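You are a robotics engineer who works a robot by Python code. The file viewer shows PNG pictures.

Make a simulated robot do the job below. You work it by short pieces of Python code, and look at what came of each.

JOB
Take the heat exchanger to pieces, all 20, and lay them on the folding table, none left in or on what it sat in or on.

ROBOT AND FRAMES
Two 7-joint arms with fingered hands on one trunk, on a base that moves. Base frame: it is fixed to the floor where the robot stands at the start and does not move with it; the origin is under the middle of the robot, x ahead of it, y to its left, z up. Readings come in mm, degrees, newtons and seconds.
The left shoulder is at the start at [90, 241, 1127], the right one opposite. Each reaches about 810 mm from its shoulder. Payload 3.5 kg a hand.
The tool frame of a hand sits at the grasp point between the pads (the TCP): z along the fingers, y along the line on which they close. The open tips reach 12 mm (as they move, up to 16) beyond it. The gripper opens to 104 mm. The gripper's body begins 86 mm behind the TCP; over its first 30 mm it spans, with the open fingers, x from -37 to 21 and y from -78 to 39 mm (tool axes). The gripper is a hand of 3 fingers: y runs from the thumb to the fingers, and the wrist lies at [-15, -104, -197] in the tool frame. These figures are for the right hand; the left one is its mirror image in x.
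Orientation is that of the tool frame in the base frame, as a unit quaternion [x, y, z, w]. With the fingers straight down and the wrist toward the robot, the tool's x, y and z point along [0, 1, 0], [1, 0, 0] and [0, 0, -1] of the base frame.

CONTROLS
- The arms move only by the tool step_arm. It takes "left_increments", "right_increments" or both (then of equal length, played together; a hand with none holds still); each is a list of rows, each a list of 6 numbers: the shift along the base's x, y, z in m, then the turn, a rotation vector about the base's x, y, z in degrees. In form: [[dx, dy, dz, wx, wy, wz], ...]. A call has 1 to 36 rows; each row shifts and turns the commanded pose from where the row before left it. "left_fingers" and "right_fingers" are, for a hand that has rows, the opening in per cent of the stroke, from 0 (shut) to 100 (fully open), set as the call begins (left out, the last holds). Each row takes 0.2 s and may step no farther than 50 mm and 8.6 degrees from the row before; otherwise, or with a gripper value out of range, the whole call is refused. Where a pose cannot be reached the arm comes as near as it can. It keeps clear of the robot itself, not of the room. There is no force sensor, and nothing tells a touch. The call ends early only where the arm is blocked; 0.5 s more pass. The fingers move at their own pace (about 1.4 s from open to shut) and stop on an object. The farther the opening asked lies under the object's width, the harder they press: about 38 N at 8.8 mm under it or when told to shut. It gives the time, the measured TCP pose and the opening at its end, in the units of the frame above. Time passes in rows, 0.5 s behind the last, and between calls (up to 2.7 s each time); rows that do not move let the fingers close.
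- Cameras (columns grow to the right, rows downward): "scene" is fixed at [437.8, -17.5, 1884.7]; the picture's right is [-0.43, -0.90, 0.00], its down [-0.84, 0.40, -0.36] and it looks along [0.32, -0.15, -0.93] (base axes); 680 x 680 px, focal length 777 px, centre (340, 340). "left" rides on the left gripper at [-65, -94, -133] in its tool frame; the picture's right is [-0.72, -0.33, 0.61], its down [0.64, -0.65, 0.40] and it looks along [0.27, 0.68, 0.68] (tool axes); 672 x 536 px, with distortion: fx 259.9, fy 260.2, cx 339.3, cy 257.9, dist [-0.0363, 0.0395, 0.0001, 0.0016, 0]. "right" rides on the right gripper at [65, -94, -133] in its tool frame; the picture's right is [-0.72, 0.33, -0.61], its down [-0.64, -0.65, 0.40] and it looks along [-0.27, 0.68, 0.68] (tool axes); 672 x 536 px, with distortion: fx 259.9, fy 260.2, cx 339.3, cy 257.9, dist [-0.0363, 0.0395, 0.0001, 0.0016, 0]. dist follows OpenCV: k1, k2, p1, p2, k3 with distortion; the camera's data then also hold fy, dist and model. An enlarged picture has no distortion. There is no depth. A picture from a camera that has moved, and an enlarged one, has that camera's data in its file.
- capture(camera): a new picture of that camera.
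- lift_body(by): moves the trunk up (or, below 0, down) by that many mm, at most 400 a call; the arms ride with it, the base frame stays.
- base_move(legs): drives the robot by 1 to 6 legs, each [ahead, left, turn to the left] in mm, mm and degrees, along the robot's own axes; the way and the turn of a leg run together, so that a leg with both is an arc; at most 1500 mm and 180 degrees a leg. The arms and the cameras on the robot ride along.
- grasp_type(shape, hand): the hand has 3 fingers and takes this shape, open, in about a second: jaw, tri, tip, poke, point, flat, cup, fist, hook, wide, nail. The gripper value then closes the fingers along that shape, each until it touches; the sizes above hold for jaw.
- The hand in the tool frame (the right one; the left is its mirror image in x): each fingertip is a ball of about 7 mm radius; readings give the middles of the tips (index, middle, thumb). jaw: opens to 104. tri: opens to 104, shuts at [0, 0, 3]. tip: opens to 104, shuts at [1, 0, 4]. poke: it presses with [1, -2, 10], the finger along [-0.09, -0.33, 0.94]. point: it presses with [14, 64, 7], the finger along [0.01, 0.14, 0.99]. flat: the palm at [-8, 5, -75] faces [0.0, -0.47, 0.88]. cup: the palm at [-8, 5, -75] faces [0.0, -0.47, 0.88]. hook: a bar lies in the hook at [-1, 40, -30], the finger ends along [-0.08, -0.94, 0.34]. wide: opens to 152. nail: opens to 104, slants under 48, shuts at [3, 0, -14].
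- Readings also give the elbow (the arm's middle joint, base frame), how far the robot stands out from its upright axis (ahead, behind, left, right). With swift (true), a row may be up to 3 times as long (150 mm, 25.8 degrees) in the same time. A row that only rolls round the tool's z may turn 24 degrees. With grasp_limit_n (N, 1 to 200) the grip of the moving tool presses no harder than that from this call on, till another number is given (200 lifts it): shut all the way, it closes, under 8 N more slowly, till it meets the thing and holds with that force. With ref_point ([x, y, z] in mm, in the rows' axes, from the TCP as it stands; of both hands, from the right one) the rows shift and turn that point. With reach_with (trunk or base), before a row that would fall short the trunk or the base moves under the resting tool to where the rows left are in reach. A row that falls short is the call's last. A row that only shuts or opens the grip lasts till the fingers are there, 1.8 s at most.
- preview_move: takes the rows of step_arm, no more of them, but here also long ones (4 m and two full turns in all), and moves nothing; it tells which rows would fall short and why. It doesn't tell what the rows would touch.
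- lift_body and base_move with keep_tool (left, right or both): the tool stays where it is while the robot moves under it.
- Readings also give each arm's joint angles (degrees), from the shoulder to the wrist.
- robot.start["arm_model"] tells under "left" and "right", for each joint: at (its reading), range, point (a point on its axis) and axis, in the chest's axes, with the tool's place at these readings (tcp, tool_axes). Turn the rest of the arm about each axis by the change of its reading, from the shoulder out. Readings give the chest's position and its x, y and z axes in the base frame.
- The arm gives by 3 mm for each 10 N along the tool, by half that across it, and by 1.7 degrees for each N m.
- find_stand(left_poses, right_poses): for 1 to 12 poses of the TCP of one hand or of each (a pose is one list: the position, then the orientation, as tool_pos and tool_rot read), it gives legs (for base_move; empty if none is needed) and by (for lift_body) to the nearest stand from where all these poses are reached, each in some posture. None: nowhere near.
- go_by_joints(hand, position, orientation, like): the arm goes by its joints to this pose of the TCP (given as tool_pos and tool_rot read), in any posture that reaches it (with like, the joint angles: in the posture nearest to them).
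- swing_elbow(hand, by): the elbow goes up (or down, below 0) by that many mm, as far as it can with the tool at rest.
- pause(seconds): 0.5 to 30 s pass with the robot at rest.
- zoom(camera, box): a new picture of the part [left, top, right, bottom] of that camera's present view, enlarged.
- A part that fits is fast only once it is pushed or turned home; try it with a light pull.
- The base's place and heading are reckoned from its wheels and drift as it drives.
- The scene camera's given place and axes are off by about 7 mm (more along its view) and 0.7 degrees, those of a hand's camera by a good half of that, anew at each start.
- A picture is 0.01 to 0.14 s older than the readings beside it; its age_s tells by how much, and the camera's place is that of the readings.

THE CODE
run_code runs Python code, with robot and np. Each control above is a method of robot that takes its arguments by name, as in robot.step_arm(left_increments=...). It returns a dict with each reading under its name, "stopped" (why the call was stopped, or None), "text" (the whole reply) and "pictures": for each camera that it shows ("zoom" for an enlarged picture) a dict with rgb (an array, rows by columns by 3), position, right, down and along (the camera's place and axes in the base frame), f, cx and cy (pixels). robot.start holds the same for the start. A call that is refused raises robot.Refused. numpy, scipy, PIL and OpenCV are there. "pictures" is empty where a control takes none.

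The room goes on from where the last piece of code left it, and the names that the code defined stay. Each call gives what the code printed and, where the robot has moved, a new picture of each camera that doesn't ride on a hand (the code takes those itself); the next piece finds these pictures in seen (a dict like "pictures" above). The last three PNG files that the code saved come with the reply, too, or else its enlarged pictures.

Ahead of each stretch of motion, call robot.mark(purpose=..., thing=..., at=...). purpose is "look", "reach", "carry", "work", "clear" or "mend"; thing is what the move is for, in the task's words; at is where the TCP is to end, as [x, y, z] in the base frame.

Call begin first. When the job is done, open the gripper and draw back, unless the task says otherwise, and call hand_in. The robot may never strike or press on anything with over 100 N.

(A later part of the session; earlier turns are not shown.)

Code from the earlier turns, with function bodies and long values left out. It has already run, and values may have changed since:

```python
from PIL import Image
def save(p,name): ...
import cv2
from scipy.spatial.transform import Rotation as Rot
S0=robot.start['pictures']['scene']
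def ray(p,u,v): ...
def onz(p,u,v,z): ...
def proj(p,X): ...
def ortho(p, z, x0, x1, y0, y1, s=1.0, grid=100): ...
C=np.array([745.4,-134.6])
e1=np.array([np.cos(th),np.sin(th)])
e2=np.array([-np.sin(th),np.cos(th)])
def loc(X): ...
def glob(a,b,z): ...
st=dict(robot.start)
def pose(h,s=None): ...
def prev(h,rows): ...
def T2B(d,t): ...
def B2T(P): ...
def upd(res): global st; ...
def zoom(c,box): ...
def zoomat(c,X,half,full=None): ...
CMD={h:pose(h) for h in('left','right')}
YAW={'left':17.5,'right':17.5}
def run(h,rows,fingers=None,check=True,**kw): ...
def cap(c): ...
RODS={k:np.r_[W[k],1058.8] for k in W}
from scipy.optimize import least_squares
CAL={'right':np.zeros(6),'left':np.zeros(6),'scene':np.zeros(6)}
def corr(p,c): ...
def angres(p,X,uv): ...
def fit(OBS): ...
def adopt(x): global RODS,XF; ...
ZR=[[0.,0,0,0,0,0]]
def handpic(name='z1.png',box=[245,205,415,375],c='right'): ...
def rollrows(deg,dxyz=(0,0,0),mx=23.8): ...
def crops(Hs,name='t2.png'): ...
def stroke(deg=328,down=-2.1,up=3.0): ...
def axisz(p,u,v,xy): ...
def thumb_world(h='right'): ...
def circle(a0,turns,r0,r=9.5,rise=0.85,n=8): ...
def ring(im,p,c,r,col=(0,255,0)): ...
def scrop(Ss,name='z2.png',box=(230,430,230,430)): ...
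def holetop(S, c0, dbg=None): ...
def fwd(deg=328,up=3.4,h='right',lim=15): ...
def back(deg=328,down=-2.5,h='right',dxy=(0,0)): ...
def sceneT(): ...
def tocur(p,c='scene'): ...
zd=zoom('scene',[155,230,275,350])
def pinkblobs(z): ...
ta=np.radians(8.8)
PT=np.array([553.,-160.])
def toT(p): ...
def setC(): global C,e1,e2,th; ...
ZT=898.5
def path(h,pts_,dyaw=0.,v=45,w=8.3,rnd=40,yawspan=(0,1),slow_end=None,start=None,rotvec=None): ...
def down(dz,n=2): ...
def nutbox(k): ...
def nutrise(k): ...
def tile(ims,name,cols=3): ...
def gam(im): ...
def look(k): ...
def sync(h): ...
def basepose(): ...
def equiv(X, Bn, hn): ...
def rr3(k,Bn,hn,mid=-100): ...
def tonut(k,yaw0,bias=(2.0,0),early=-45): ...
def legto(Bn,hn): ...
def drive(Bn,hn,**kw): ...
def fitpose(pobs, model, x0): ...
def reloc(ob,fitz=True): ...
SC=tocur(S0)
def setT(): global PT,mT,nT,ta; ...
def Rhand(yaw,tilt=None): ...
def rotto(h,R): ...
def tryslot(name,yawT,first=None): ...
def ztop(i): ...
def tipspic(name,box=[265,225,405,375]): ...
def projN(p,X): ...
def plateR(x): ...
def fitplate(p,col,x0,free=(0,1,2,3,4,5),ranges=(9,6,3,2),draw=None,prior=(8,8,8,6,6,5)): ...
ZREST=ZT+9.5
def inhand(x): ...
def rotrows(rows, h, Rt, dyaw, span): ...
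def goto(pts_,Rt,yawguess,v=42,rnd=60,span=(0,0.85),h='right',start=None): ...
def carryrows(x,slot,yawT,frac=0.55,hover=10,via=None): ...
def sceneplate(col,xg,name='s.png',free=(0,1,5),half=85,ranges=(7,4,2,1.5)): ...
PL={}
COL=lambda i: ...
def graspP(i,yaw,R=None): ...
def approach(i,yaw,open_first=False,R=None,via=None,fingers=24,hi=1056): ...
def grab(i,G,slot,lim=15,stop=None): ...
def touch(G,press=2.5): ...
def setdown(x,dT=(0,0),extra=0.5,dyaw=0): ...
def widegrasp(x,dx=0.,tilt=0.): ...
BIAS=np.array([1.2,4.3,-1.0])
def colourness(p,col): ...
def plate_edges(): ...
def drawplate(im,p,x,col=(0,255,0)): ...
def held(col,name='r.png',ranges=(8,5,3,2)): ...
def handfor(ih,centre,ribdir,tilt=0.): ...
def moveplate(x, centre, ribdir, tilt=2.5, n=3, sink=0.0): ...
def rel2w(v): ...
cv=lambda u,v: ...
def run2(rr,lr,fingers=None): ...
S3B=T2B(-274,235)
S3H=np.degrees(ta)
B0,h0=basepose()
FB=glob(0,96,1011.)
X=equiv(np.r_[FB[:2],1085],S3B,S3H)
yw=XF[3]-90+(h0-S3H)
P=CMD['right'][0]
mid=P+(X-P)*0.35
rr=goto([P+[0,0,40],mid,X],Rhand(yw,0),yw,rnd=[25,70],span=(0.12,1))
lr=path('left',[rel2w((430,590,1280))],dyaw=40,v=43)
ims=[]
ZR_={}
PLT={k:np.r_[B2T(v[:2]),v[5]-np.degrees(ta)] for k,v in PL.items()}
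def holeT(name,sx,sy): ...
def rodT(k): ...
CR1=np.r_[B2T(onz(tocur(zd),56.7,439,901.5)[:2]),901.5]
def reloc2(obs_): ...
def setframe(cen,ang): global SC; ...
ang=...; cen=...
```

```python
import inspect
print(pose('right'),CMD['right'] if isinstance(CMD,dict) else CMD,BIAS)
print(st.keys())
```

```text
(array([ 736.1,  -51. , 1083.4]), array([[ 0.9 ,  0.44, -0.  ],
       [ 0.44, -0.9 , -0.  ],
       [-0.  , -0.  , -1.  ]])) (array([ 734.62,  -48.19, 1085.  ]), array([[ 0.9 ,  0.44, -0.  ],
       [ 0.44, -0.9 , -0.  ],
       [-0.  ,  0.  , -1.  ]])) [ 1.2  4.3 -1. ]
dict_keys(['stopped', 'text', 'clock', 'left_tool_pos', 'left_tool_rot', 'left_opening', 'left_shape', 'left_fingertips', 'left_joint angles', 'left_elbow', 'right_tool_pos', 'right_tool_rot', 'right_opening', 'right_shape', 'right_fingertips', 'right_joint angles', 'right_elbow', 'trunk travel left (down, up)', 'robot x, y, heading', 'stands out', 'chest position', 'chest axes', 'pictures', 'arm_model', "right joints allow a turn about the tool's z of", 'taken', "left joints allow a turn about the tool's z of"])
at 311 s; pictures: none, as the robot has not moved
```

```python
p=cap('scene');save(p,'s.png')
pr=cap('right');save(pr,'r.png')
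z=zoomat('scene',np.r_[C,1000],110);save(z,'z.png')
print(st['text'][:1500] if 'text' in st else '')
```

```text
clock: 310.8
left_tool_pos: [575.6, 684.0, 1281.1]
left_tool_rot: [0.344, 0.939, 0.001, 0.001]
left_opening: 103.2
left_shape: jaw
left_fingertips: [[-5.7, 57.6, 2.5], [10.9, 58.9, 4.4], [0.3, -59.2, 2.4]]
left_joint angles: [153.8, 65.2, -85.8, 64.8, 63.2, -113.7, 22.5]
left_elbow: [348.2, 557.6, 1248.9]
right_tool_pos: [736.1, -51.0, 1083.4]
right_tool_rot: [0.974, 0.226, -0.001, 0.0]
right_opening: 94.5
right_shape: jaw
right_fingertips: [[5.7, 56.7, 3.3], [-10.8, 57.3, 4.3], [0.6, -58.1, 2.1]]
right_joint angles: [149.0, 19.3, -116.3, 105.1, -69.5, 105.1, -36.9]
right_elbow: [605.7, -232.4, 1330.8]
trunk travel left (down, up): [-223.0, 531.0]
robot x, y, heading: [255.8, 31.1, 10.2]
stands out: [508.0, 240.0, 652.0, 381.0]
chest position: [324.7, 42.0, 1128.6]
chest axes: [[0.9655, 0.1699, -0.1972], [-0.1733, 0.9849, -0.0003], [0.1942, 0.0344, 0.9804]]
at 311 s; pictures: s.png, r.png, z.png
```

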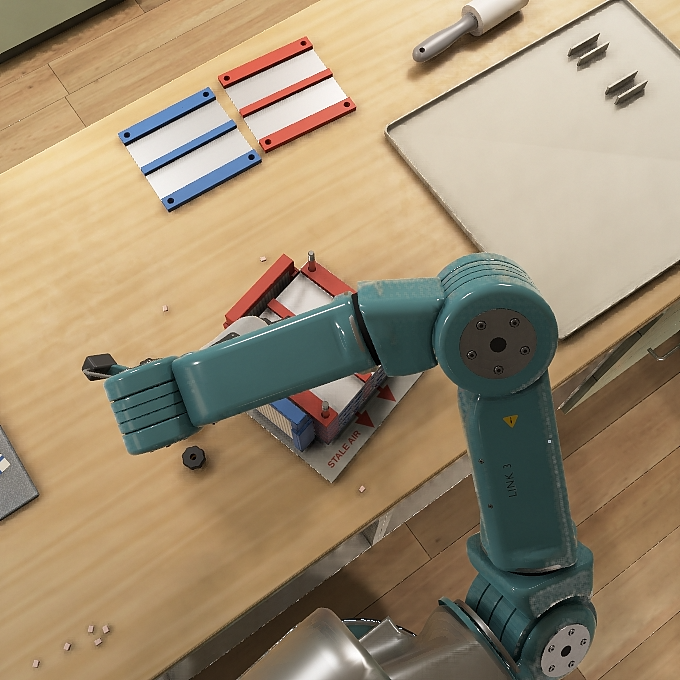

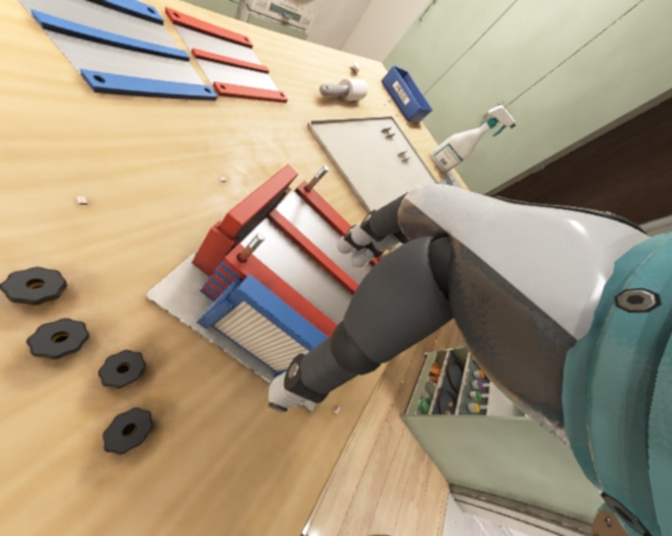

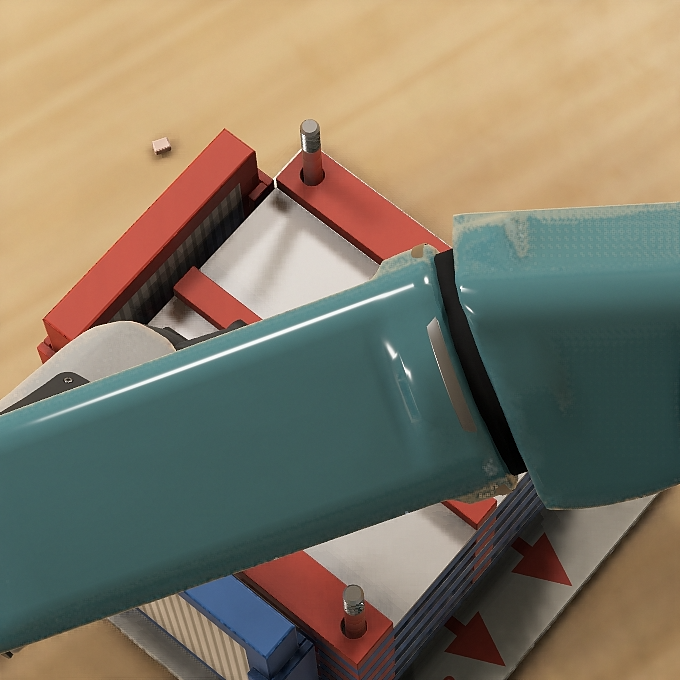

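```python
BIAS=np.array([1.,-2.5,-1.5])
def drawbox(im,p,cen,R,half,colr=(0,255,0)):
    import itertools
    V=np.array(list(itertools.product([-1,1],repeat=3)))*np.array(half)
    uv=[proj(p,np.array(cen)+R@v) for v in V]
    for i in range(8):
        for j in range(i+1,8):
            if np.sum(V[i]!=V[j])==1: cv2.line(im,tuple(np.round(uv[i]*8).astype(int)),tuple(np.round(uv[j]*8).astype(int)),colr,1,cv2.LINE_AA,3)
RX=lambda: Rot.from_euler('z',XF[3],degrees=True).as_matrix()
z_=zoom('right',[140,160,420,400]);p=corr(z_,CAL['right']);im=np.asarray(p['rgb']).astype(np.uint8).copy()
drawbox(im,p,glob(0,96,(1014.5+903.9)/2),RX(),(55,8,55.3));drawbox(im,p,glob(96,0,(1014.5+903.9)/2),RX(),(8,55,55.3),(0,255,255))
for a in(-69,69):
    for b in(-69,69): cv2.circle(im,tuple(np.round(proj(p,glob(a,b,1041))).astype(int)),4,(255,0,255),1)
Image.fromarray(im).resize((im.shape[1]*3//2,im.shape[0]*3//2),Image.LANCZOS).save('r.png');print(im.shape)
print(CAL)
```

```text
(538, 672, 3)
{'right': array([-0.18,  0.14, -0.16,  2.61,  3.3 ,  2.02]), 'left': array([ 0.17, -0.14,  0.11, -1.06, -0.01,  4.94]), 'scene': array([  0.3 ,  -0.14,  -0.35,  -0.3 ,  -1.  , -11.28])}
at 311 s; pictures: r.png
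```

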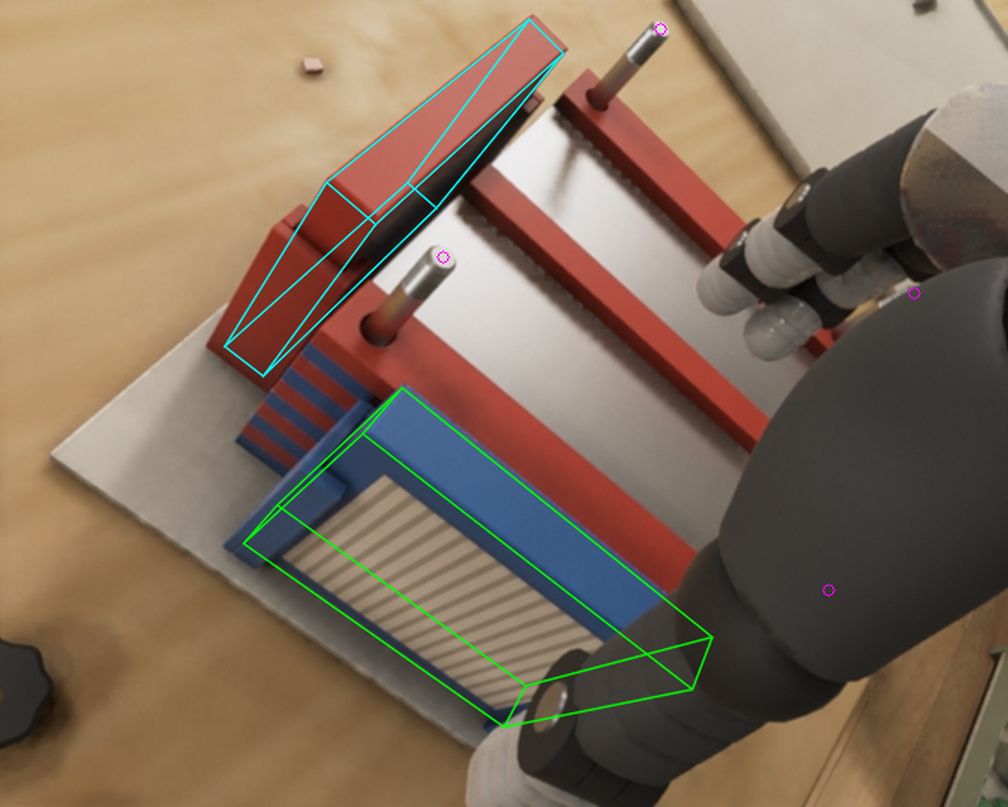

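```python
G=glob(0,96,1011.5)
robot.mark(purpose='reach',thing='blue filter of the heat exchanger',at=[float(a) for a in G])
yw=XF[3]-90
rows=goto([glob(0,96,1045)-BIAS,G-BIAS],Rhand(yw,0),YAW['right'],v=20,rnd=20,span=(0,0.6))
print(len(rows))
run('right',rows,fingers=32)
print(loc(pose('right')[0]),st['right_fingertips'])
z_=zoom('right',[230,190,450,366]);p=corr(z_,CAL['right']);im=np.asarray(p['rgb']).astype(np.uint8).copy()
drawbox(im,p,glob(0,96,(1014.5+903.9)/2),RX(),(55,8,55.3));Image.fromarray(im).save('r.png')
```

```text
5
t=312.3 right pos [ 732.8  -65.3 1012. ] err [ 1.41 -3.37 -1.  ] rot err [-0.2  -0.16 -0.04] yaw -65.3 open 33.2 q [142.6, 20.9, -120.2, 113.1, -75.0, 99.1, -27.6]
[   0.01   95.04 1012.  ] [[5.7, 18.7, 3.4], [-11.3, 23.1, 3.5], [1.0, -21.3, 2.6]]
at 312 s; pictures: scene, r.png
```

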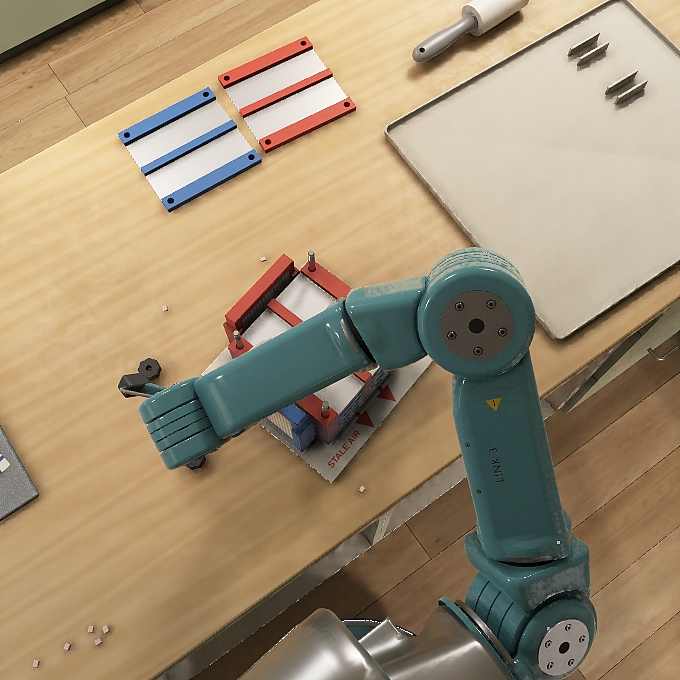

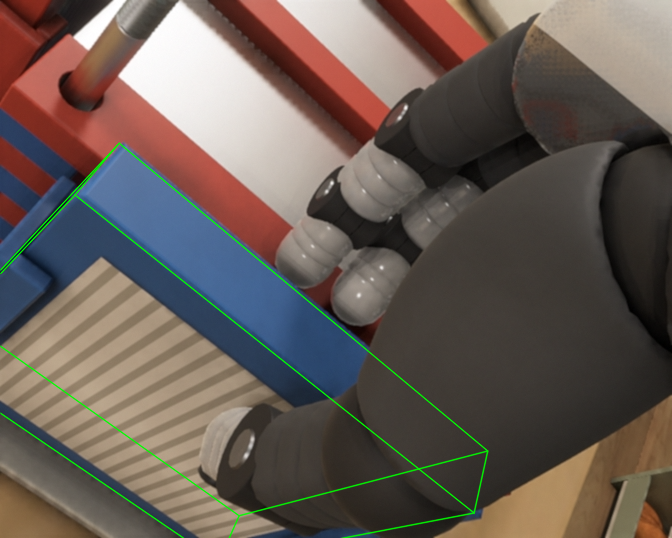

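```python
robot.mark(purpose='work',thing='blue filter: pull it up out of its guides',at=[float(a) for a in glob(0,96,1160)])
run('right',[[0,0,-0.001,0,0,0]]+ZR*3 if isinstance(ZR[0],list) else [[0,0,-0.001,0,0,0]]+[ZR]*3,fingers=0,grasp_limit_n=20)
print(st['right_fingertips'])
assert 10<st['right_opening']<19
run('right',[[0,0,d/1000,0,0,0] for d in (4,9,14,18,22,24,24,20,13)])
z_=zoom('right',[130,115,470,470]);p=corr(z_,CAL['right']);im=np.asarray(p['rgb']).astype(np.uint8).copy()
P,R=pose('right');print(st['right_fingertips'])
drawbox(im,p,P+R@np.array([0,0,52.]),R,(55,8,55.3));Image.fromarray(im).save('r.png')
```

```text
t=313.7 right pos [ 732.8  -64.8 1011.5] err [ 1.41 -2.87 -0.5 ] rot err [-0.22 -0.05 -0.04] yaw -65.3 open 18.7 q [142.5, 20.8, -120.2, 113.1, -74.9, 99.1, -27.5]
[[5.5, 13.0, 3.0], [-10.2, 11.5, 3.4], [1.3, -15.3, 2.0]]
t=316.0 right pos [ 732.   -66.  1156.6] err [ 0.61 -4.07 -3.4 ] rot err [-0.11 -0.02 -0.04] yaw -65.3 open 14.5 q [154.7, 20.9, -113.2, 97.7, -66.8, 113.7, -44.8]
[[4.9, 11.8, 3.0], [-11.6, 11.3, 4.5], [2.3, -13.8, 1.9]]
at 316 s; pictures: scene, r.png
```

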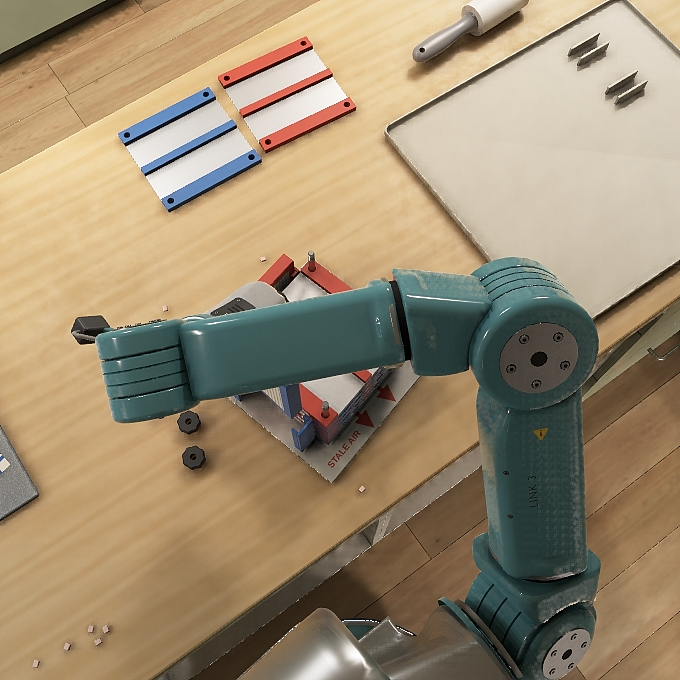

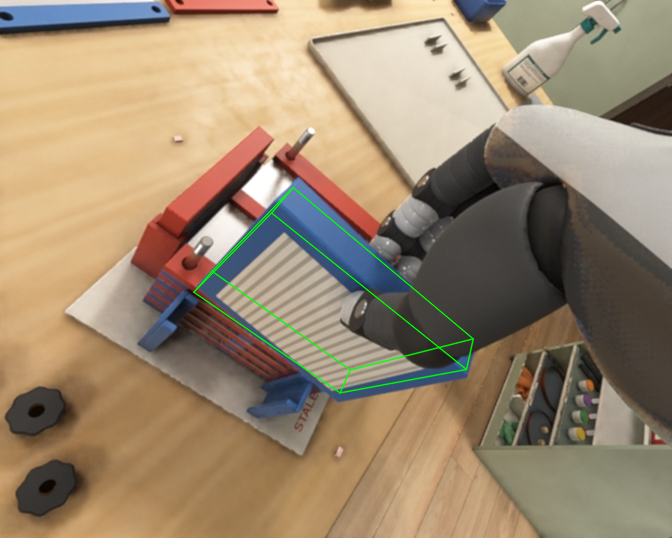

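```python
def fitbox(p,obs,half=(55,8,55.3),c0=(0,0,52.)):
    P,R=pose('right')
    def f(x):
        Rr=Rot.from_rotvec(np.radians(x[3:])).as_matrix()
        return np.r_[np.concatenate([proj(p,P+R@(x[:3]+Rr@(np.array(sg)*half)))-np.array(uv) for sg,uv in obs]),(x-np.r_[c0,0,0,0])/np.array([4,3,4,5,5,5])]
    s=least_squares(f,np.r_[c0,0,0,0]);print(s.x,s.fun);return s.x
z2=zoom('right',[210,215,380,400]);save(z2,'z.png');p2=corr(z2,CAL['right'])
xf=fitbox(p,[((1,1,-1),(298,179)),((1,-1,-1),(273,207)),((1,-1,1),(195,292)),((-1,-1,1),(341,400)),((-1,-1,-1),(467,376))])
im=np.asarray(p2['rgb']).astype(np.uint8).copy();drawbox(im,p2,P+R@xf[:3],R@Rot.from_rotvec(np.radians(xf[3:])).as_matrix(),(55,8,55.3));Image.fromarray(im).save('z.png')
ps=tocur(cap('scene'))
Image.fromarray(ortho(toT(ps),ZT+5,-50,740,-520,700,s=0.9)).save('o.png')
```

```text
[-0.06 -1.98 48.99  0.59 -0.84  3.08] [-1.58  2.93  0.48 -1.55  0.72 -1.33 -1.5   0.47  1.63 -0.7  -0.01 -0.66 -0.75  0.12 -0.17  0.62]
at 316 s; pictures: z.png, o.png
```

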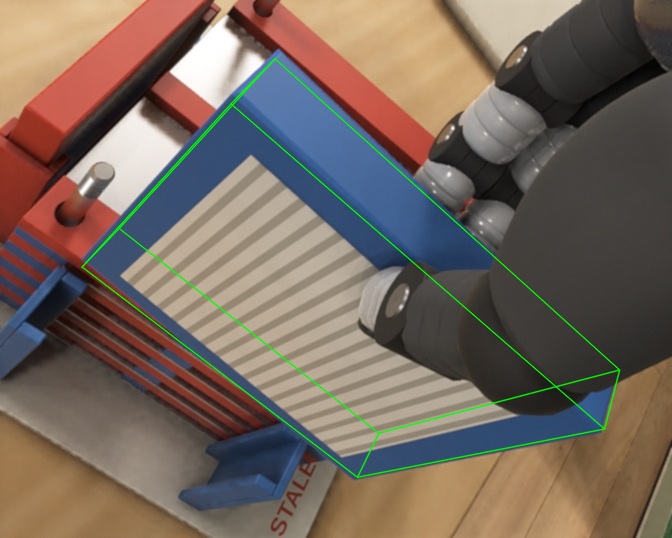

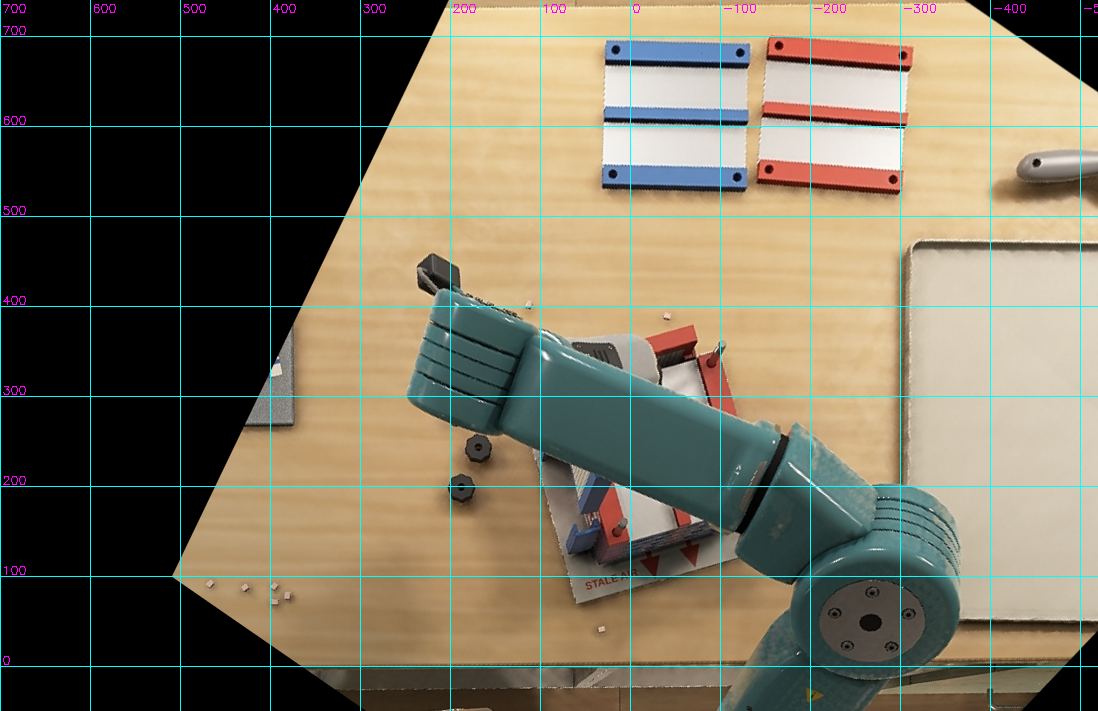

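```python
def filt_target(xf,edgeT,pitch,hover,yawT=180):
    Rf=Rhand(np.degrees(ta)+yawT,pitch);Ri=Rot.from_rotvec(np.radians(xf[3:])).as_matrix();Rh=Rf@Ri.T
    edge=np.r_[T2B(*edgeT),ZT+hover];cen=edge-Rf@np.array([0,8,55.3])
    return cen-Rh@xf[:3],Rh
def rotrows2(rows,h,Rt,dyaw,spanyaw,spantilt,R0=None):
    R0=CMD[h][1] if R0 is None else R0;Rz=Rot.from_euler('z',dyaw,degrees=True).as_matrix();tl=Rot.from_matrix((Rz@R0).T@Rt).as_rotvec()
    n=len(rows);u=np.arange(n+1)/n
    g=np.clip((u-spanyaw[0])/(spanyaw[1]-spanyaw[0]),0,1);g2=np.clip((u-spantilt[0])/(spantilt[1]-spantilt[0]),0,1)
    Rs=[Rot.from_euler('z',dyaw*a,degrees=True).as_matrix()@R0@Rot.from_rotvec(tl*b).as_matrix() for a,b in zip(g,g2)]
    return [[*r_[:3],*map(float,np.degrees(Rot.from_matrix(Rs[i+1]@Rs[i].T).as_rotvec()))] for i,r_ in enumerate(rows)]
def sim(rows,h='right'):
    P,R=CMD[h];out=[]
    for r_ in rows:
        P=P+np.array(r_[:3])*1000;R=Rot.from_rotvec(np.radians(r_[3:])).as_matrix()@R;out.append((P,R))
    return out
Pt,Rt=filt_target(xf,(324,-224),74,9);print(B2T(Pt),Pt[2]-ZT)
Pt=Pt-BIAS
rows=path('right',[np.r_[T2B(235,-150),1160],np.r_[T2B(228,-224),1080],Pt],v=26,rnd=60)
rows=rotrows2(rows,'right',Rt,np.degrees(ta)-180-YAW['right'],(0,0.85),(0.05,0.9))
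print(len(rows),max(np.linalg.norm(r_[3:]) for r_ in rows))
for P_,R_ in sim(rows):
    cs=[P_+R_@np.array([a,b,104.]) for a in(-55,55) for b in(-8,8)];lo=min(cs,key=lambda c:c[2])
    print(B2T(P_),P_[2].round(),'low',loc(lo),'wrist',B2T(P_+R_@np.array([-15,-104,-197])),(P_+R_@np.array([-15,-104,-197]))[2].round())
print(prev('right',rows))
```

```text
[ 225.53 -223.43] 44.00264424494526
19 7.878623623975831
[186.09  59.79] 1160.0 low [ -56.14   82.05 1055.96] wrist [154.3  159.13] 1357.0
[191.92  34.78] 1160.0 low [ -55.06   70.62 1055.52] wrist [171.71 121.09] 1365.0
[197.75   9.78] 1160.0 low [ -51.5    58.55 1055.73] wrist [185.7   81.37] 1371.0
[203.58 -15.23] 1160.0 low [ -45.61   45.41 1056.59] wrist [196.02  40.69] 1376.0
[209.41 -40.24] 1160.0 low [ -37.62   30.81 1058.09] wrist [202.58  -0.19] 1380.0
[215.24 -65.25] 1160.0 low [ -27.8    14.42 1060.22] wrist [205.43 -40.51] 1382.0
[221.07 -90.25] 1160.0 low [ -16.51   -4.06 1062.96] wrist [204.75 -79.53] 1382.0
[ 226.34 -115.28] 1158.0 low [  -4.68  -24.69 1064.45] wrist [ 200.34 -116.59] 1380.0
[ 230.17 -139.84] 1152.0 low [   6.57  -46.91 1062.11] wrist [ 191.76 -150.59] 1372.0
[ 232.02 -162.68] 1140.0 low [  16.63  -69.44 1055.15] wrist [ 179.07 -179.79] 1357.0
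[ 231.81 -182.64] 1124.0 low [  25.3   -91.12 1044.12] wrist [ 162.84 -202.65] 1336.0
[ 230.3  -199.16] 1105.0 low [  33.03 -111.53 1030.07] wrist [ 144.55 -218.35] 1310.0
[ 228.92 -211.43] 1082.0 low [  41.04 -130.13 1013.58] wrist [ 126.39 -226.  ] 1280.0
[ 227.8  -219.15] 1058.0 low [  49.18 -146.42  995.55] wrist [ 109.26 -225.34] 1247.0
[ 226.96 -222.41] 1033.0 low [  57.13 -160.21  976.9 ] wrist [  93.91 -216.68] 1212.0
[ 226.34 -222.28] 1007.0 low [  64.29 -172.18  958.35] wrist [  80.99 -201.41] 1175.0
[ 225.76 -221.68] 981.0 low [  67.67 -174.1   940.1 ] wrist [  67.86 -198.18] 1137.0
[ 225.18 -221.08] 956.0 low [  67.58 -173.43  915.19] wrist [  66.04 -197.57] 1110.0
[ 224.92 -220.81] 944.0 low [  67.4  -173.1   903.64] wrist [  65.78 -197.3 ] 1099.0
every row is in reach
right fingertips at the last pose, as now bent (base frame): [[819.0, -357.0, 930.0], [817.0, -341.0, 930.0], [824.0, -352.0, 955.0]]
at 316 s; pictures: scene
```

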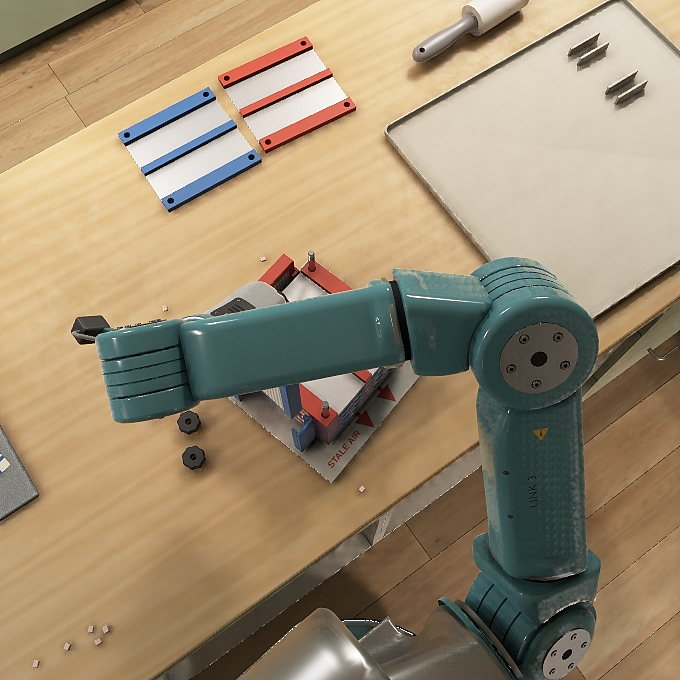

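```python
def exclear(X,ztopstack=999.,redf=True):
    # least distance of points X (n,3) to what is left of the exchanger
    L=np.c_[(X[:,:2]-C)@e1,(X[:,:2]-C)@e2,X[:,2]]
    def box(c,h): return np.linalg.norm(np.maximum(np.abs(L-np.array(c))-np.array(h),0),axis=1).min()
    d=[box((0,0,900),(80,80,ztopstack-900)),box((0,0,900),(114,114,4))]
    d+=[box((a,b,900),(4,4,141)) for a in(-69,69) for b in(-69,69)]
    d+=[box((96,s*54,900),(12,7,94)) for s in(-1,1)]+[box((s*54,96,900),(7,12,94)) for s in(-1,1)]
    if redf: d.append(box((96,0,900),(8,55,114.5)))
    return min(d)
FP=np.array([[a,b,c] for a in np.linspace(-55,55,12) for b in(-8,8) for c in np.linspace(-55.3,55.3,12)])
Pt,Rt=filt_target(xf,(324,-224),72,10);Pt=Pt-BIAS
rows=path('right',[np.r_[T2B(228,-222),1168],Pt],v=29,rnd=110)
rows=rotrows2(rows,'right',Rt,np.degrees(ta)-180-YAW['right'],(0,0.85),(0.0,0.88))
print(len(rows),max(np.linalg.norm(r_[3:]) for r_ in rows))
cl=[exclear(P_+BIAS+(xf[:3]+FP)@R_.T) for P_,R_ in sim(rows)];print(np.round(cl))
assert min(cl)>12
robot.mark(purpose='carry',thing='blue filter to the table',at=[float(a) for a in Pt])
run('right',rows)
P,R=pose('right');print(B2T(P),P[2]-ZT)
z_=zoom('right',[130,115,470,470]);p=corr(z_,CAL['right']);im=np.asarray(p['rgb']).astype(np.uint8).copy()
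drawbox(im,p,P+R@xf[:3],R@Rot.from_rotvec(np.radians(xf[3:])).as_matrix(),(55,8,55.3));Image.fromarray(im).save('r.png')
save(zoomat('scene',P,70),'z.png')
```

```text
18 8.1543623084185
[18. 17. 20. 32. 41. 31. 41. 53. 60. 57. 55. 62. 68. 74. 66. 66. 56. 47.]
t=320.2 right pos [ 818.2 -348.5  944.5] err [-0.62 -0.84 -3.92] rot err [ 0.04  0.12 -0.26] yaw -169.1 open 14.9 q [135.6, 100.7, -124.3, 125.0, -114.7, 64.1, 30.5]
[ 225.46 -221.55] 46.0
at 320 s; pictures: scene, r.png, z.png
```

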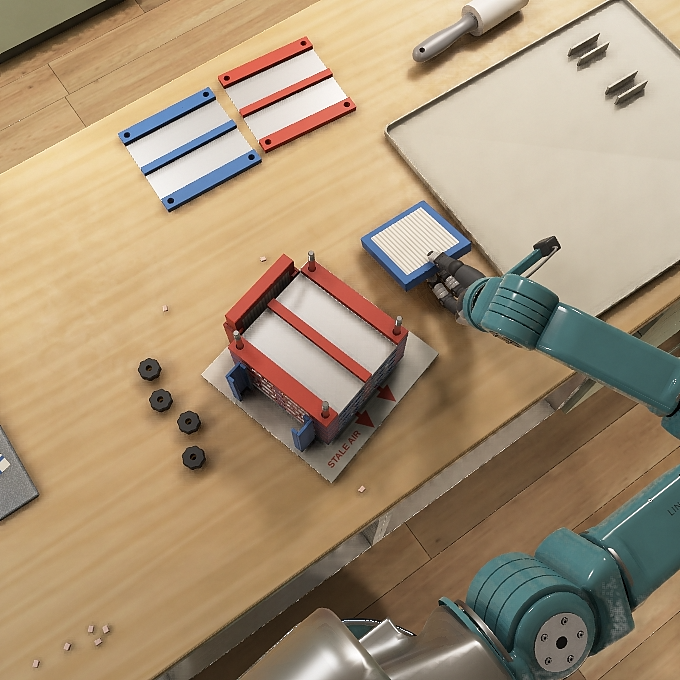

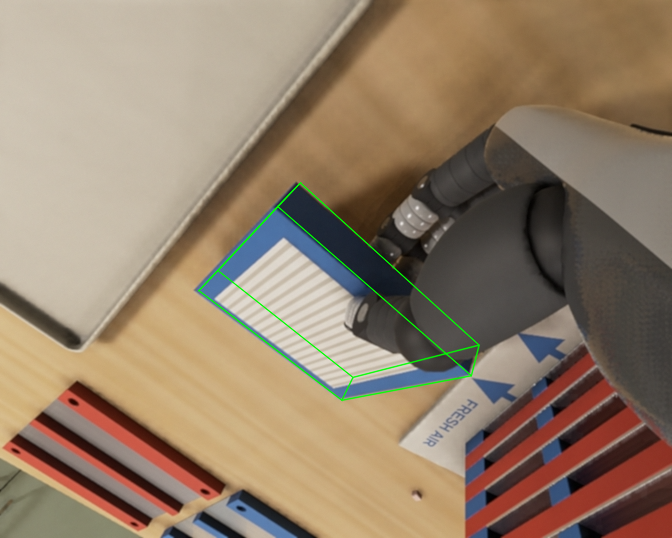

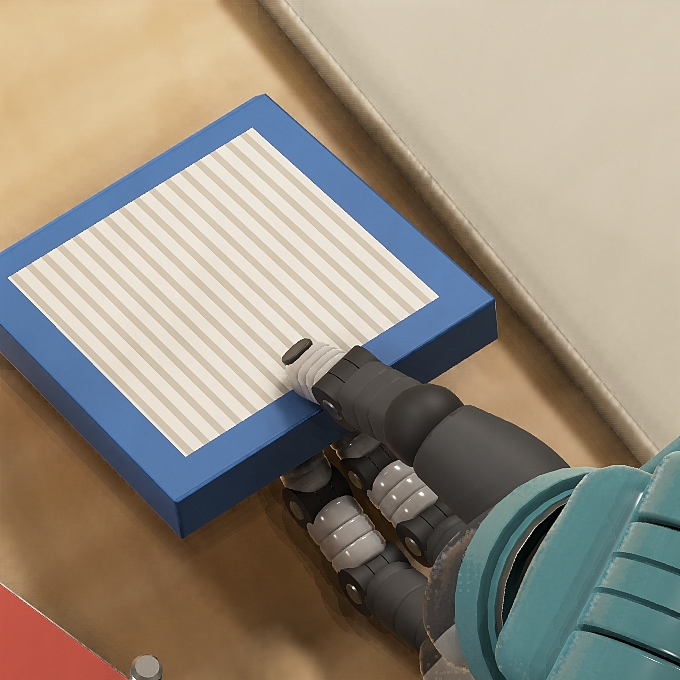

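```python
zs=tocur(zoomat('scene',P,70))
def ontool(p,u,v,x):
    o,d=ray(p,u,v);o=R.T@(o-P);d=R.T@d;X=o+d*(x-o[0])/d[0];return X,(P+R@X)[2]-ZT
for x in(14,18,22): print(x,ontool(p,423,180,x),ontool(p,385,246,x))
# the scene picture: the middle finger's left screws
for x in(-18,-22,-26): print(x,ontool(zs,352,590,x),ontool(zs,296,507,x))
# x of the pitch plane from the two fingers
for uv in [(352,590),(296,507),(412,545),(356,475)]:
    o,d=ray(zs,*uv)
    for hgt in (10,20,30): print(uv,hgt,R.T@(onz(zs,*uv,ZT+hgt)-P))
z2=zoom('right',[270,170,430,320]);save(z2,'z.png')
```

```text
14 (array([ 14.  ,  44.44, -22.55]), np.float64(11.954957141454884)) (array([ 14.  ,   3.89, -16.58]), np.float64(48.39986316594286))
18 (array([ 18.  ,  32.75, -31.71]), np.float64(26.16162468661082)) (array([ 18.  ,  -4.39, -26.24]), np.float64(59.544168563225526))
22 (array([ 22.  ,  21.06, -40.87]), np.float64(40.36829223176676)) (array([ 22.  , -12.67, -35.91]), np.float64(70.68847396050819))
-18 (array([-18.  ,  38.91, -28.97]), np.float64(17.496212407748544)) (array([-18.  ,  22.61,  -5.71]), np.float64(25.461976240082663))
-22 (array([-22.  ,  27.75, -36.57]), np.float64(30.258172369271506)) (array([-22.  ,  11.67, -13.62]), np.float64(38.12016046897054))
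-26 (array([-26.  ,  16.6 , -44.17]), np.float64(43.020132330794354)) (array([-26.  ,   0.73, -21.53]), np.float64(50.77834469785819))
(352, 590) 10 [-15.65  45.46 -24.5 ]
(352, 590) 20 [-18.78  36.72 -30.46]
(352, 590) 30 [-21.92  27.98 -36.42]
(296, 507) 10 [-13.11  35.97   3.94]
(296, 507) 20 [-16.27  27.33  -2.3 ]
(296, 507) 30 [-19.43  18.69  -8.55]
(412, 545) 10 [  7.05  46.16 -22.7 ]
(412, 545) 20 [  3.69  37.41 -28.68]
(412, 545) 30 [  0.32  28.67 -34.65]
(356, 475) 10 [ 7.28 37.57  2.71]
(356, 475) 20 [ 3.91 28.91 -3.53]
(356, 475) 30 [ 0.55 20.25 -9.76]
at 320 s; pictures: z.png
```

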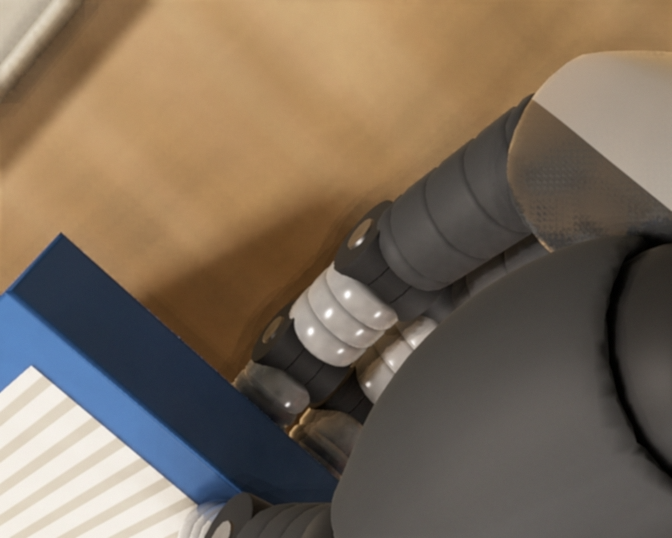

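```python
def rows_from(poses,P0,R0):
    rows=[]
    for P_,R_ in poses:
        rows.append([*map(float,(P_-P0)/1000),*map(float,np.degrees(Rot.from_matrix(R_@R0.T).as_rotvec()))]);P0,R0=P_,R_
    return rows
def layfilter(xf,yawT=180):
    P,R=pose('right');Ri=Rot.from_rotvec(np.radians(xf[3:])).as_matrix()
    edge=P+R@(xf[:3]+Ri@np.array([0,8,55.3]));print('edge',B2T(edge),edge[2]-ZT)
    eT=B2T(edge);P1,R1=filt_target(xf,eT,69,-0.5,yawT)
    r1=rows_from([((P+P1)/2,Rot.from_rotvec(Rot.from_matrix(R1@R.T).as_rotvec()/2).as_matrix()@R),(P1,R1)],P,R)
    yaw=np.degrees(ta)+yawT;u=np.array([np.cos(np.radians(yaw)),np.sin(np.radians(yaw)),0])
    tip0=P1+R1@np.array([-2.5,11.5,3.5]);print('tip h',tip0[2]-ZT)
    ps_=[]
    for th,hh,back in [(66,23,3),(61,19,2),(55,14,1),(49,10.5,2),(47,9.5,7),(47,9.5,13),(47,9.5,20),(47,11,30)]:
        R_=Rhand(yaw,th);tp=tip0+u*back;tp[2]=ZT+hh
        ps_.append((tp-R_@np.array([-2.5,23,3.5]),R_))
    return r1,rows_from(ps_,P1,R1)
r1,r2=layfilter(xf);print(np.round(np.array(r1+r2)*[1000,1000,1000,1,1,1],1))
print(prev('right',r1+r2))
run('right',r1)
robot.mark(purpose='clear',thing='blue filter: let it sink onto the table',at=[float(a) for a in sim(r2)[-1][0]])
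run('right',r2,fingers=32)
P,R=pose('right');print(st['right_fingertips'])
save(zoom('right',[130,115,470,470]),'r.png');save(zoomat('scene',P,70),'z.png')
```

```text
edge [ 322.57 -222.52] 7.3878653462958255
tip h 30.85047368758103
[[ 1.  -0.  -1.5 -0.2  1.4  0.1]
 [ 1.  -0.  -1.5 -0.2  1.4  0.1]
 [ 2.2 -0.3  2.5  2.8  2.9 -0.4]
 [ 2.9  0.4 -4.6 -0.7  4.9 -0. ]
 [ 3.2  0.5 -6.  -0.9  5.9 -0. ]
 [ 1.1  0.2 -4.7 -0.9  5.9  0. ]
 [-4.3 -0.6 -1.4 -0.3  2.  -0. ]
 [-5.9 -0.9  0.   0.   0.   0. ]
 [-6.9 -1.   0.   0.   0.   0. ]
 [-9.9 -1.5  1.5  0.   0.   0. ]]
every row is in reach
right fingertips at the last pose, as now bent (base frame): [[799.0, -360.0, 920.0], [798.0, -344.0, 920.0], [816.0, -352.0, 940.0]]
t=320.9 right pos [ 821.2 -350.2  942.7] err [ 0.28 -2.46 -2.67] rot err [0.18 0.2  0.12] yaw -168.9 open 15.1 q [135.3, 98.1, -124.0, 122.3, -111.1, 65.6, 28.8]
t=323.0 right pos [ 804.8 -354.4  930.7] err [ 1.44 -3.32 -1.93] rot err [ 0.21  0.16 -0.17] yaw -169.3 open 33.7 q [134.2, 86.9, -121.1, 110.1, -91.6, 81.8, 24.2]
[[5.9, 22.6, 3.8], [-9.7, 24.1, 4.1], [-0.3, -24.0, 3.2]]
at 323 s; pictures: scene, r.png, z.png
```

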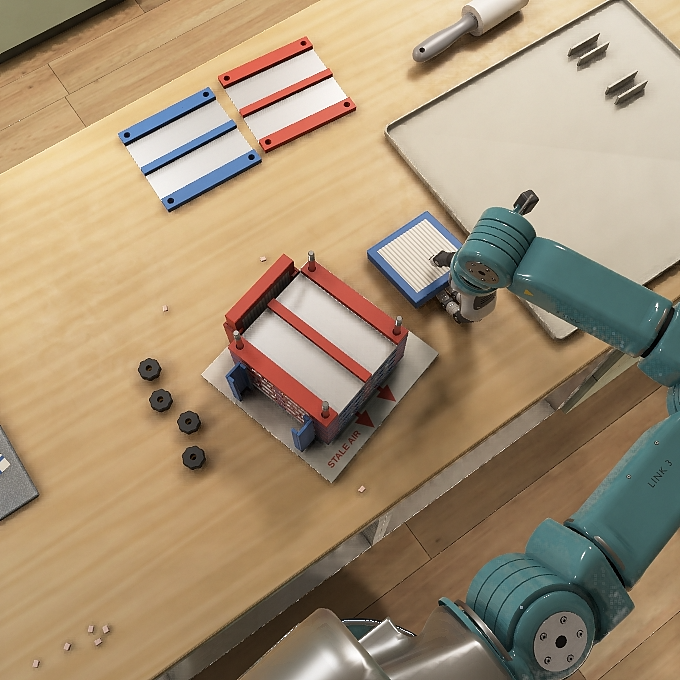

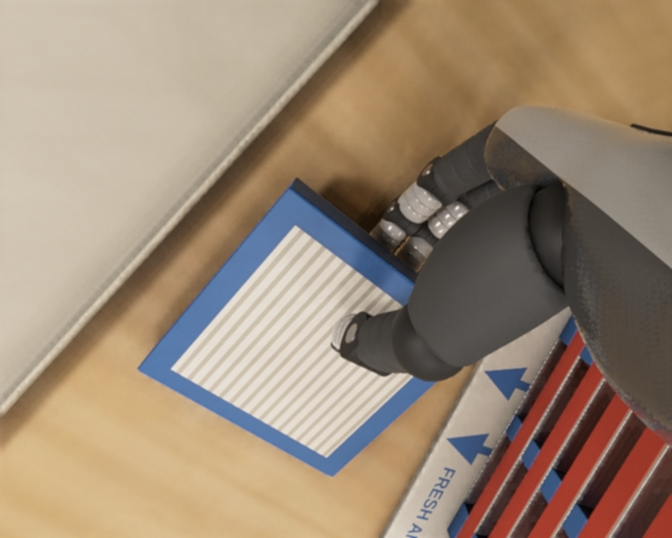

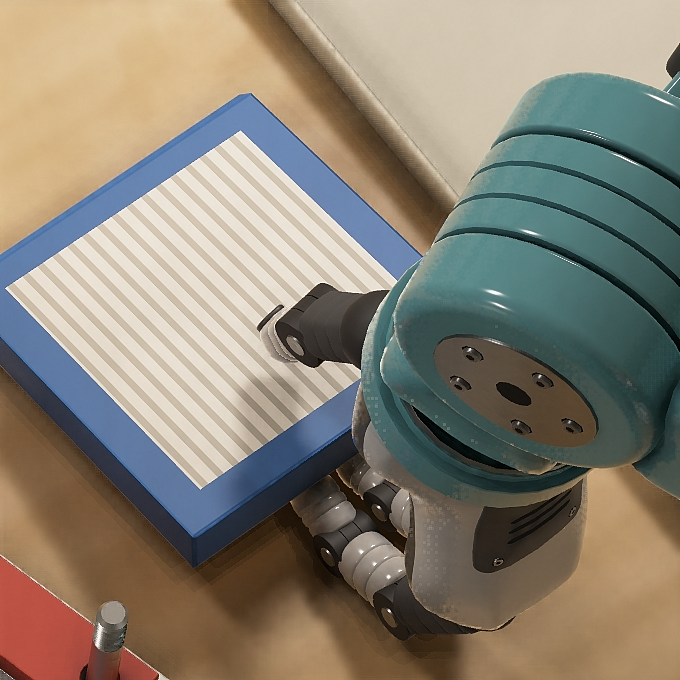

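```python
ph=corr(zoom('right',[130,115,470,470]),CAL['right']);zs=tocur(zoomat('scene',P,70))
def fitbox2(obs,x0,half=(55,8,55.3)):
    def f(x):
        Rr=Rhand(x[3],x[4])@Rot.from_euler('z',x[5],degrees=True).as_matrix()
        return np.concatenate([(proj(p_,x[:3]+Rr@(np.array(sg)*half))-np.array(uv)) for p_,sg,uv in obs])
    s=least_squares(f,x0);x=s.x;Rr=Rhand(x[3],x[4])@Rot.from_euler('z',x[5],degrees=True).as_matrix();print(x,s.fun)
    for sg in[(1,1,-1),(-1,1,-1),(1,1,1),(-1,1,1)]:
        X=x[:3]+Rr@(np.array(sg)*half);print(sg,B2T(X),'%.1f'%(X[2]-ZT))
    return x
x0=np.r_[T2B(255,-222),ZT+14,np.degrees(ta)-180,84,0]
fitbox2([(ph,(1,-1,-1),(291,186)),(ph,(1,1,-1),(297,178)),(ph,(1,-1,1),(139,368)),(ph,(-1,-1,1),(332,474))],x0)
fitbox2([(ph,(1,-1,-1),(291,186)),(ph,(1,1,-1),(297,178)),(ph,(1,-1,1),(139,368)),(ph,(-1,-1,1),(332,474)),(zs,(1,-1,1),(240,95)),(zs,(-1,-1,-1),(196,540)),(zs,(-1,1,-1),(196,567))],x0)
for t_ in st['right_fingertips']: X=P+R@np.array(t_);print(B2T(X),X[2]-ZT)
```

```text
[ 847.43 -345.58  914.17 -169.02   81.98    0.25] [ 0.02  0.19 -0.04 -0.46  0.28  0.22 -0.3   0.04]
(1, 1, -1) [ 201.2  -280.26] 15.2
(-1, 1, -1) [ 196.74 -170.35] 15.7
(1, 1, 1) [ 310.62 -275.76] -0.2
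(-1, 1, 1) [ 306.17 -165.85] 0.3
[ 848.02 -345.23  914.3  -168.59   81.16    1.3 ] [-2.35  1.85 -1.37  1.07  1.75  0.14 -0.02  1.51  2.86  0.44  0.11 -0.42 -0.48  2.27]
(1, 1, -1) [ 202.1  -280.25] 15.2
(-1, 1, -1) [ 197.14 -170.39] 17.6
(1, 1, 1) [ 311.25 -274.94] -1.8
(-1, 1, 1) [ 306.29 -165.08] 0.6
[ 198.7 -231.2] 13.04946554102662
[ 197.88 -215.59] 11.82523856828027
[ 230.03 -225.12] 47.57329535848521
at 323 s; pictures: 926_zoom.png, 928_zoom.png
```

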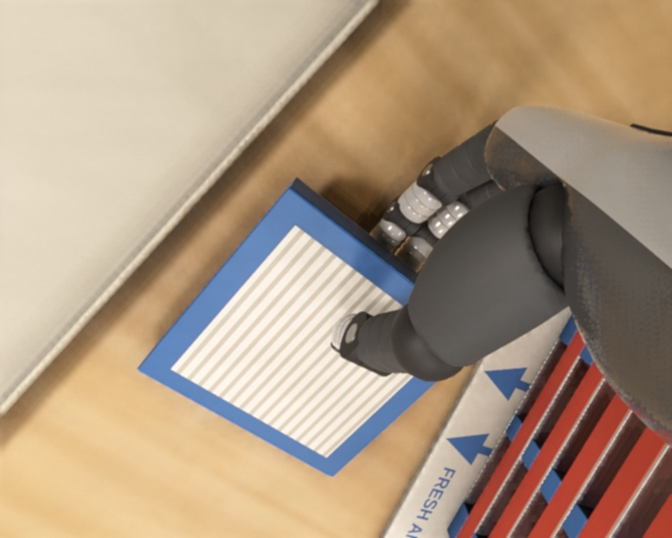

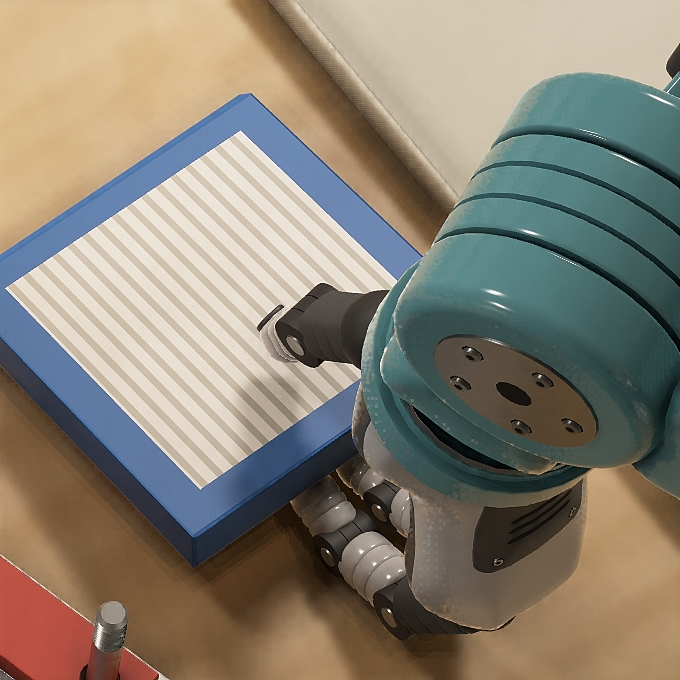

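```python
P,R=pose('right');yaw=np.degrees(ta)-180+2.3;u=np.array([np.cos(np.radians(yaw)),np.sin(np.radians(yaw)),0])
tip0=P+R@np.array([-2.5,23.3,3.9]);ps_=[]
for th,hh,back,ty in [(42,10.5,-2,27),(35,9.5,-3,35),(28,9,-3,36),(22,9,-1,36),(20,9,5,36),(20,11,13,36),(18,24,22,36)]:
    R_=Rhand(yaw,th);tp=tip0+u*back;tp[2]=ZT+hh
    ps_.append((tp-R_@np.array([-2.5,ty,3.7]),R_));th_=ps_[-1][0]+R_@np.array([0,-ty,3]);print(B2T(th_),th_[2]-ZT-7)
rows=rows_from(ps_,P,R);print(np.round(np.array(rows)*[1000,1000,1000,1,1,1],1))
robot.mark(purpose='clear',thing='blue filter: slip the fingertips out',at=[float(a) for a in ps_[-1][0]])
run('right',rows,fingers=56)
P,R=pose('right');print(st['right_fingertips'])
ph=zoom('right',[130,115,470,470]);save(ph,'r.png');ph=corr(ph,CAL['right']);zs=zoomat('scene',P,70);save(zs,'z.png');zs=tocur(zs)
```

```text
[ 240.02 -223.62] 40.15325412121251
[ 258.28 -222.89] 43.2237569755755
[ 264.58 -222.63] 36.420015835585446
[ 265.83 -222.58] 29.620703424142448
[ 260.76 -222.79] 27.28323515399825
[ 252.76 -223.11] 29.28323515399825
[ 244.61 -223.43] 39.91496315640279
[[ 6.4  1.9 -0.9 -1.1  4.9  2.2]
 [ 9.8  1.9  1.3 -1.3  6.9 -0. ]
 [ 3.4  0.7 -3.4 -1.3  6.9 -0. ]
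 [-0.1 -0.  -3.3 -1.1  5.9  0. ]
 [-5.3 -1.  -1.1 -0.4  2.   0. ]
 [-7.9 -1.5  2.   0.   0.   0. ]
 [-8.3 -1.6 11.9 -0.4  2.   0. ]]
t=324.9 right pos [ 803.4 -355.2  938.3] err [ 1.95 -4.36 -0.77] rot err [ 0.06  0.07 -0.02] yaw -167.1 open 58.6 q [129.9, 63.9, -124.8, 83.0, -72.4, 101.4, 13.5]
[[6.3, 35.7, 4.2], [-10.9, 37.1, 4.1], [0.4, -36.4, 2.7]]
at 325 s; pictures: scene, r.png, z.png
```

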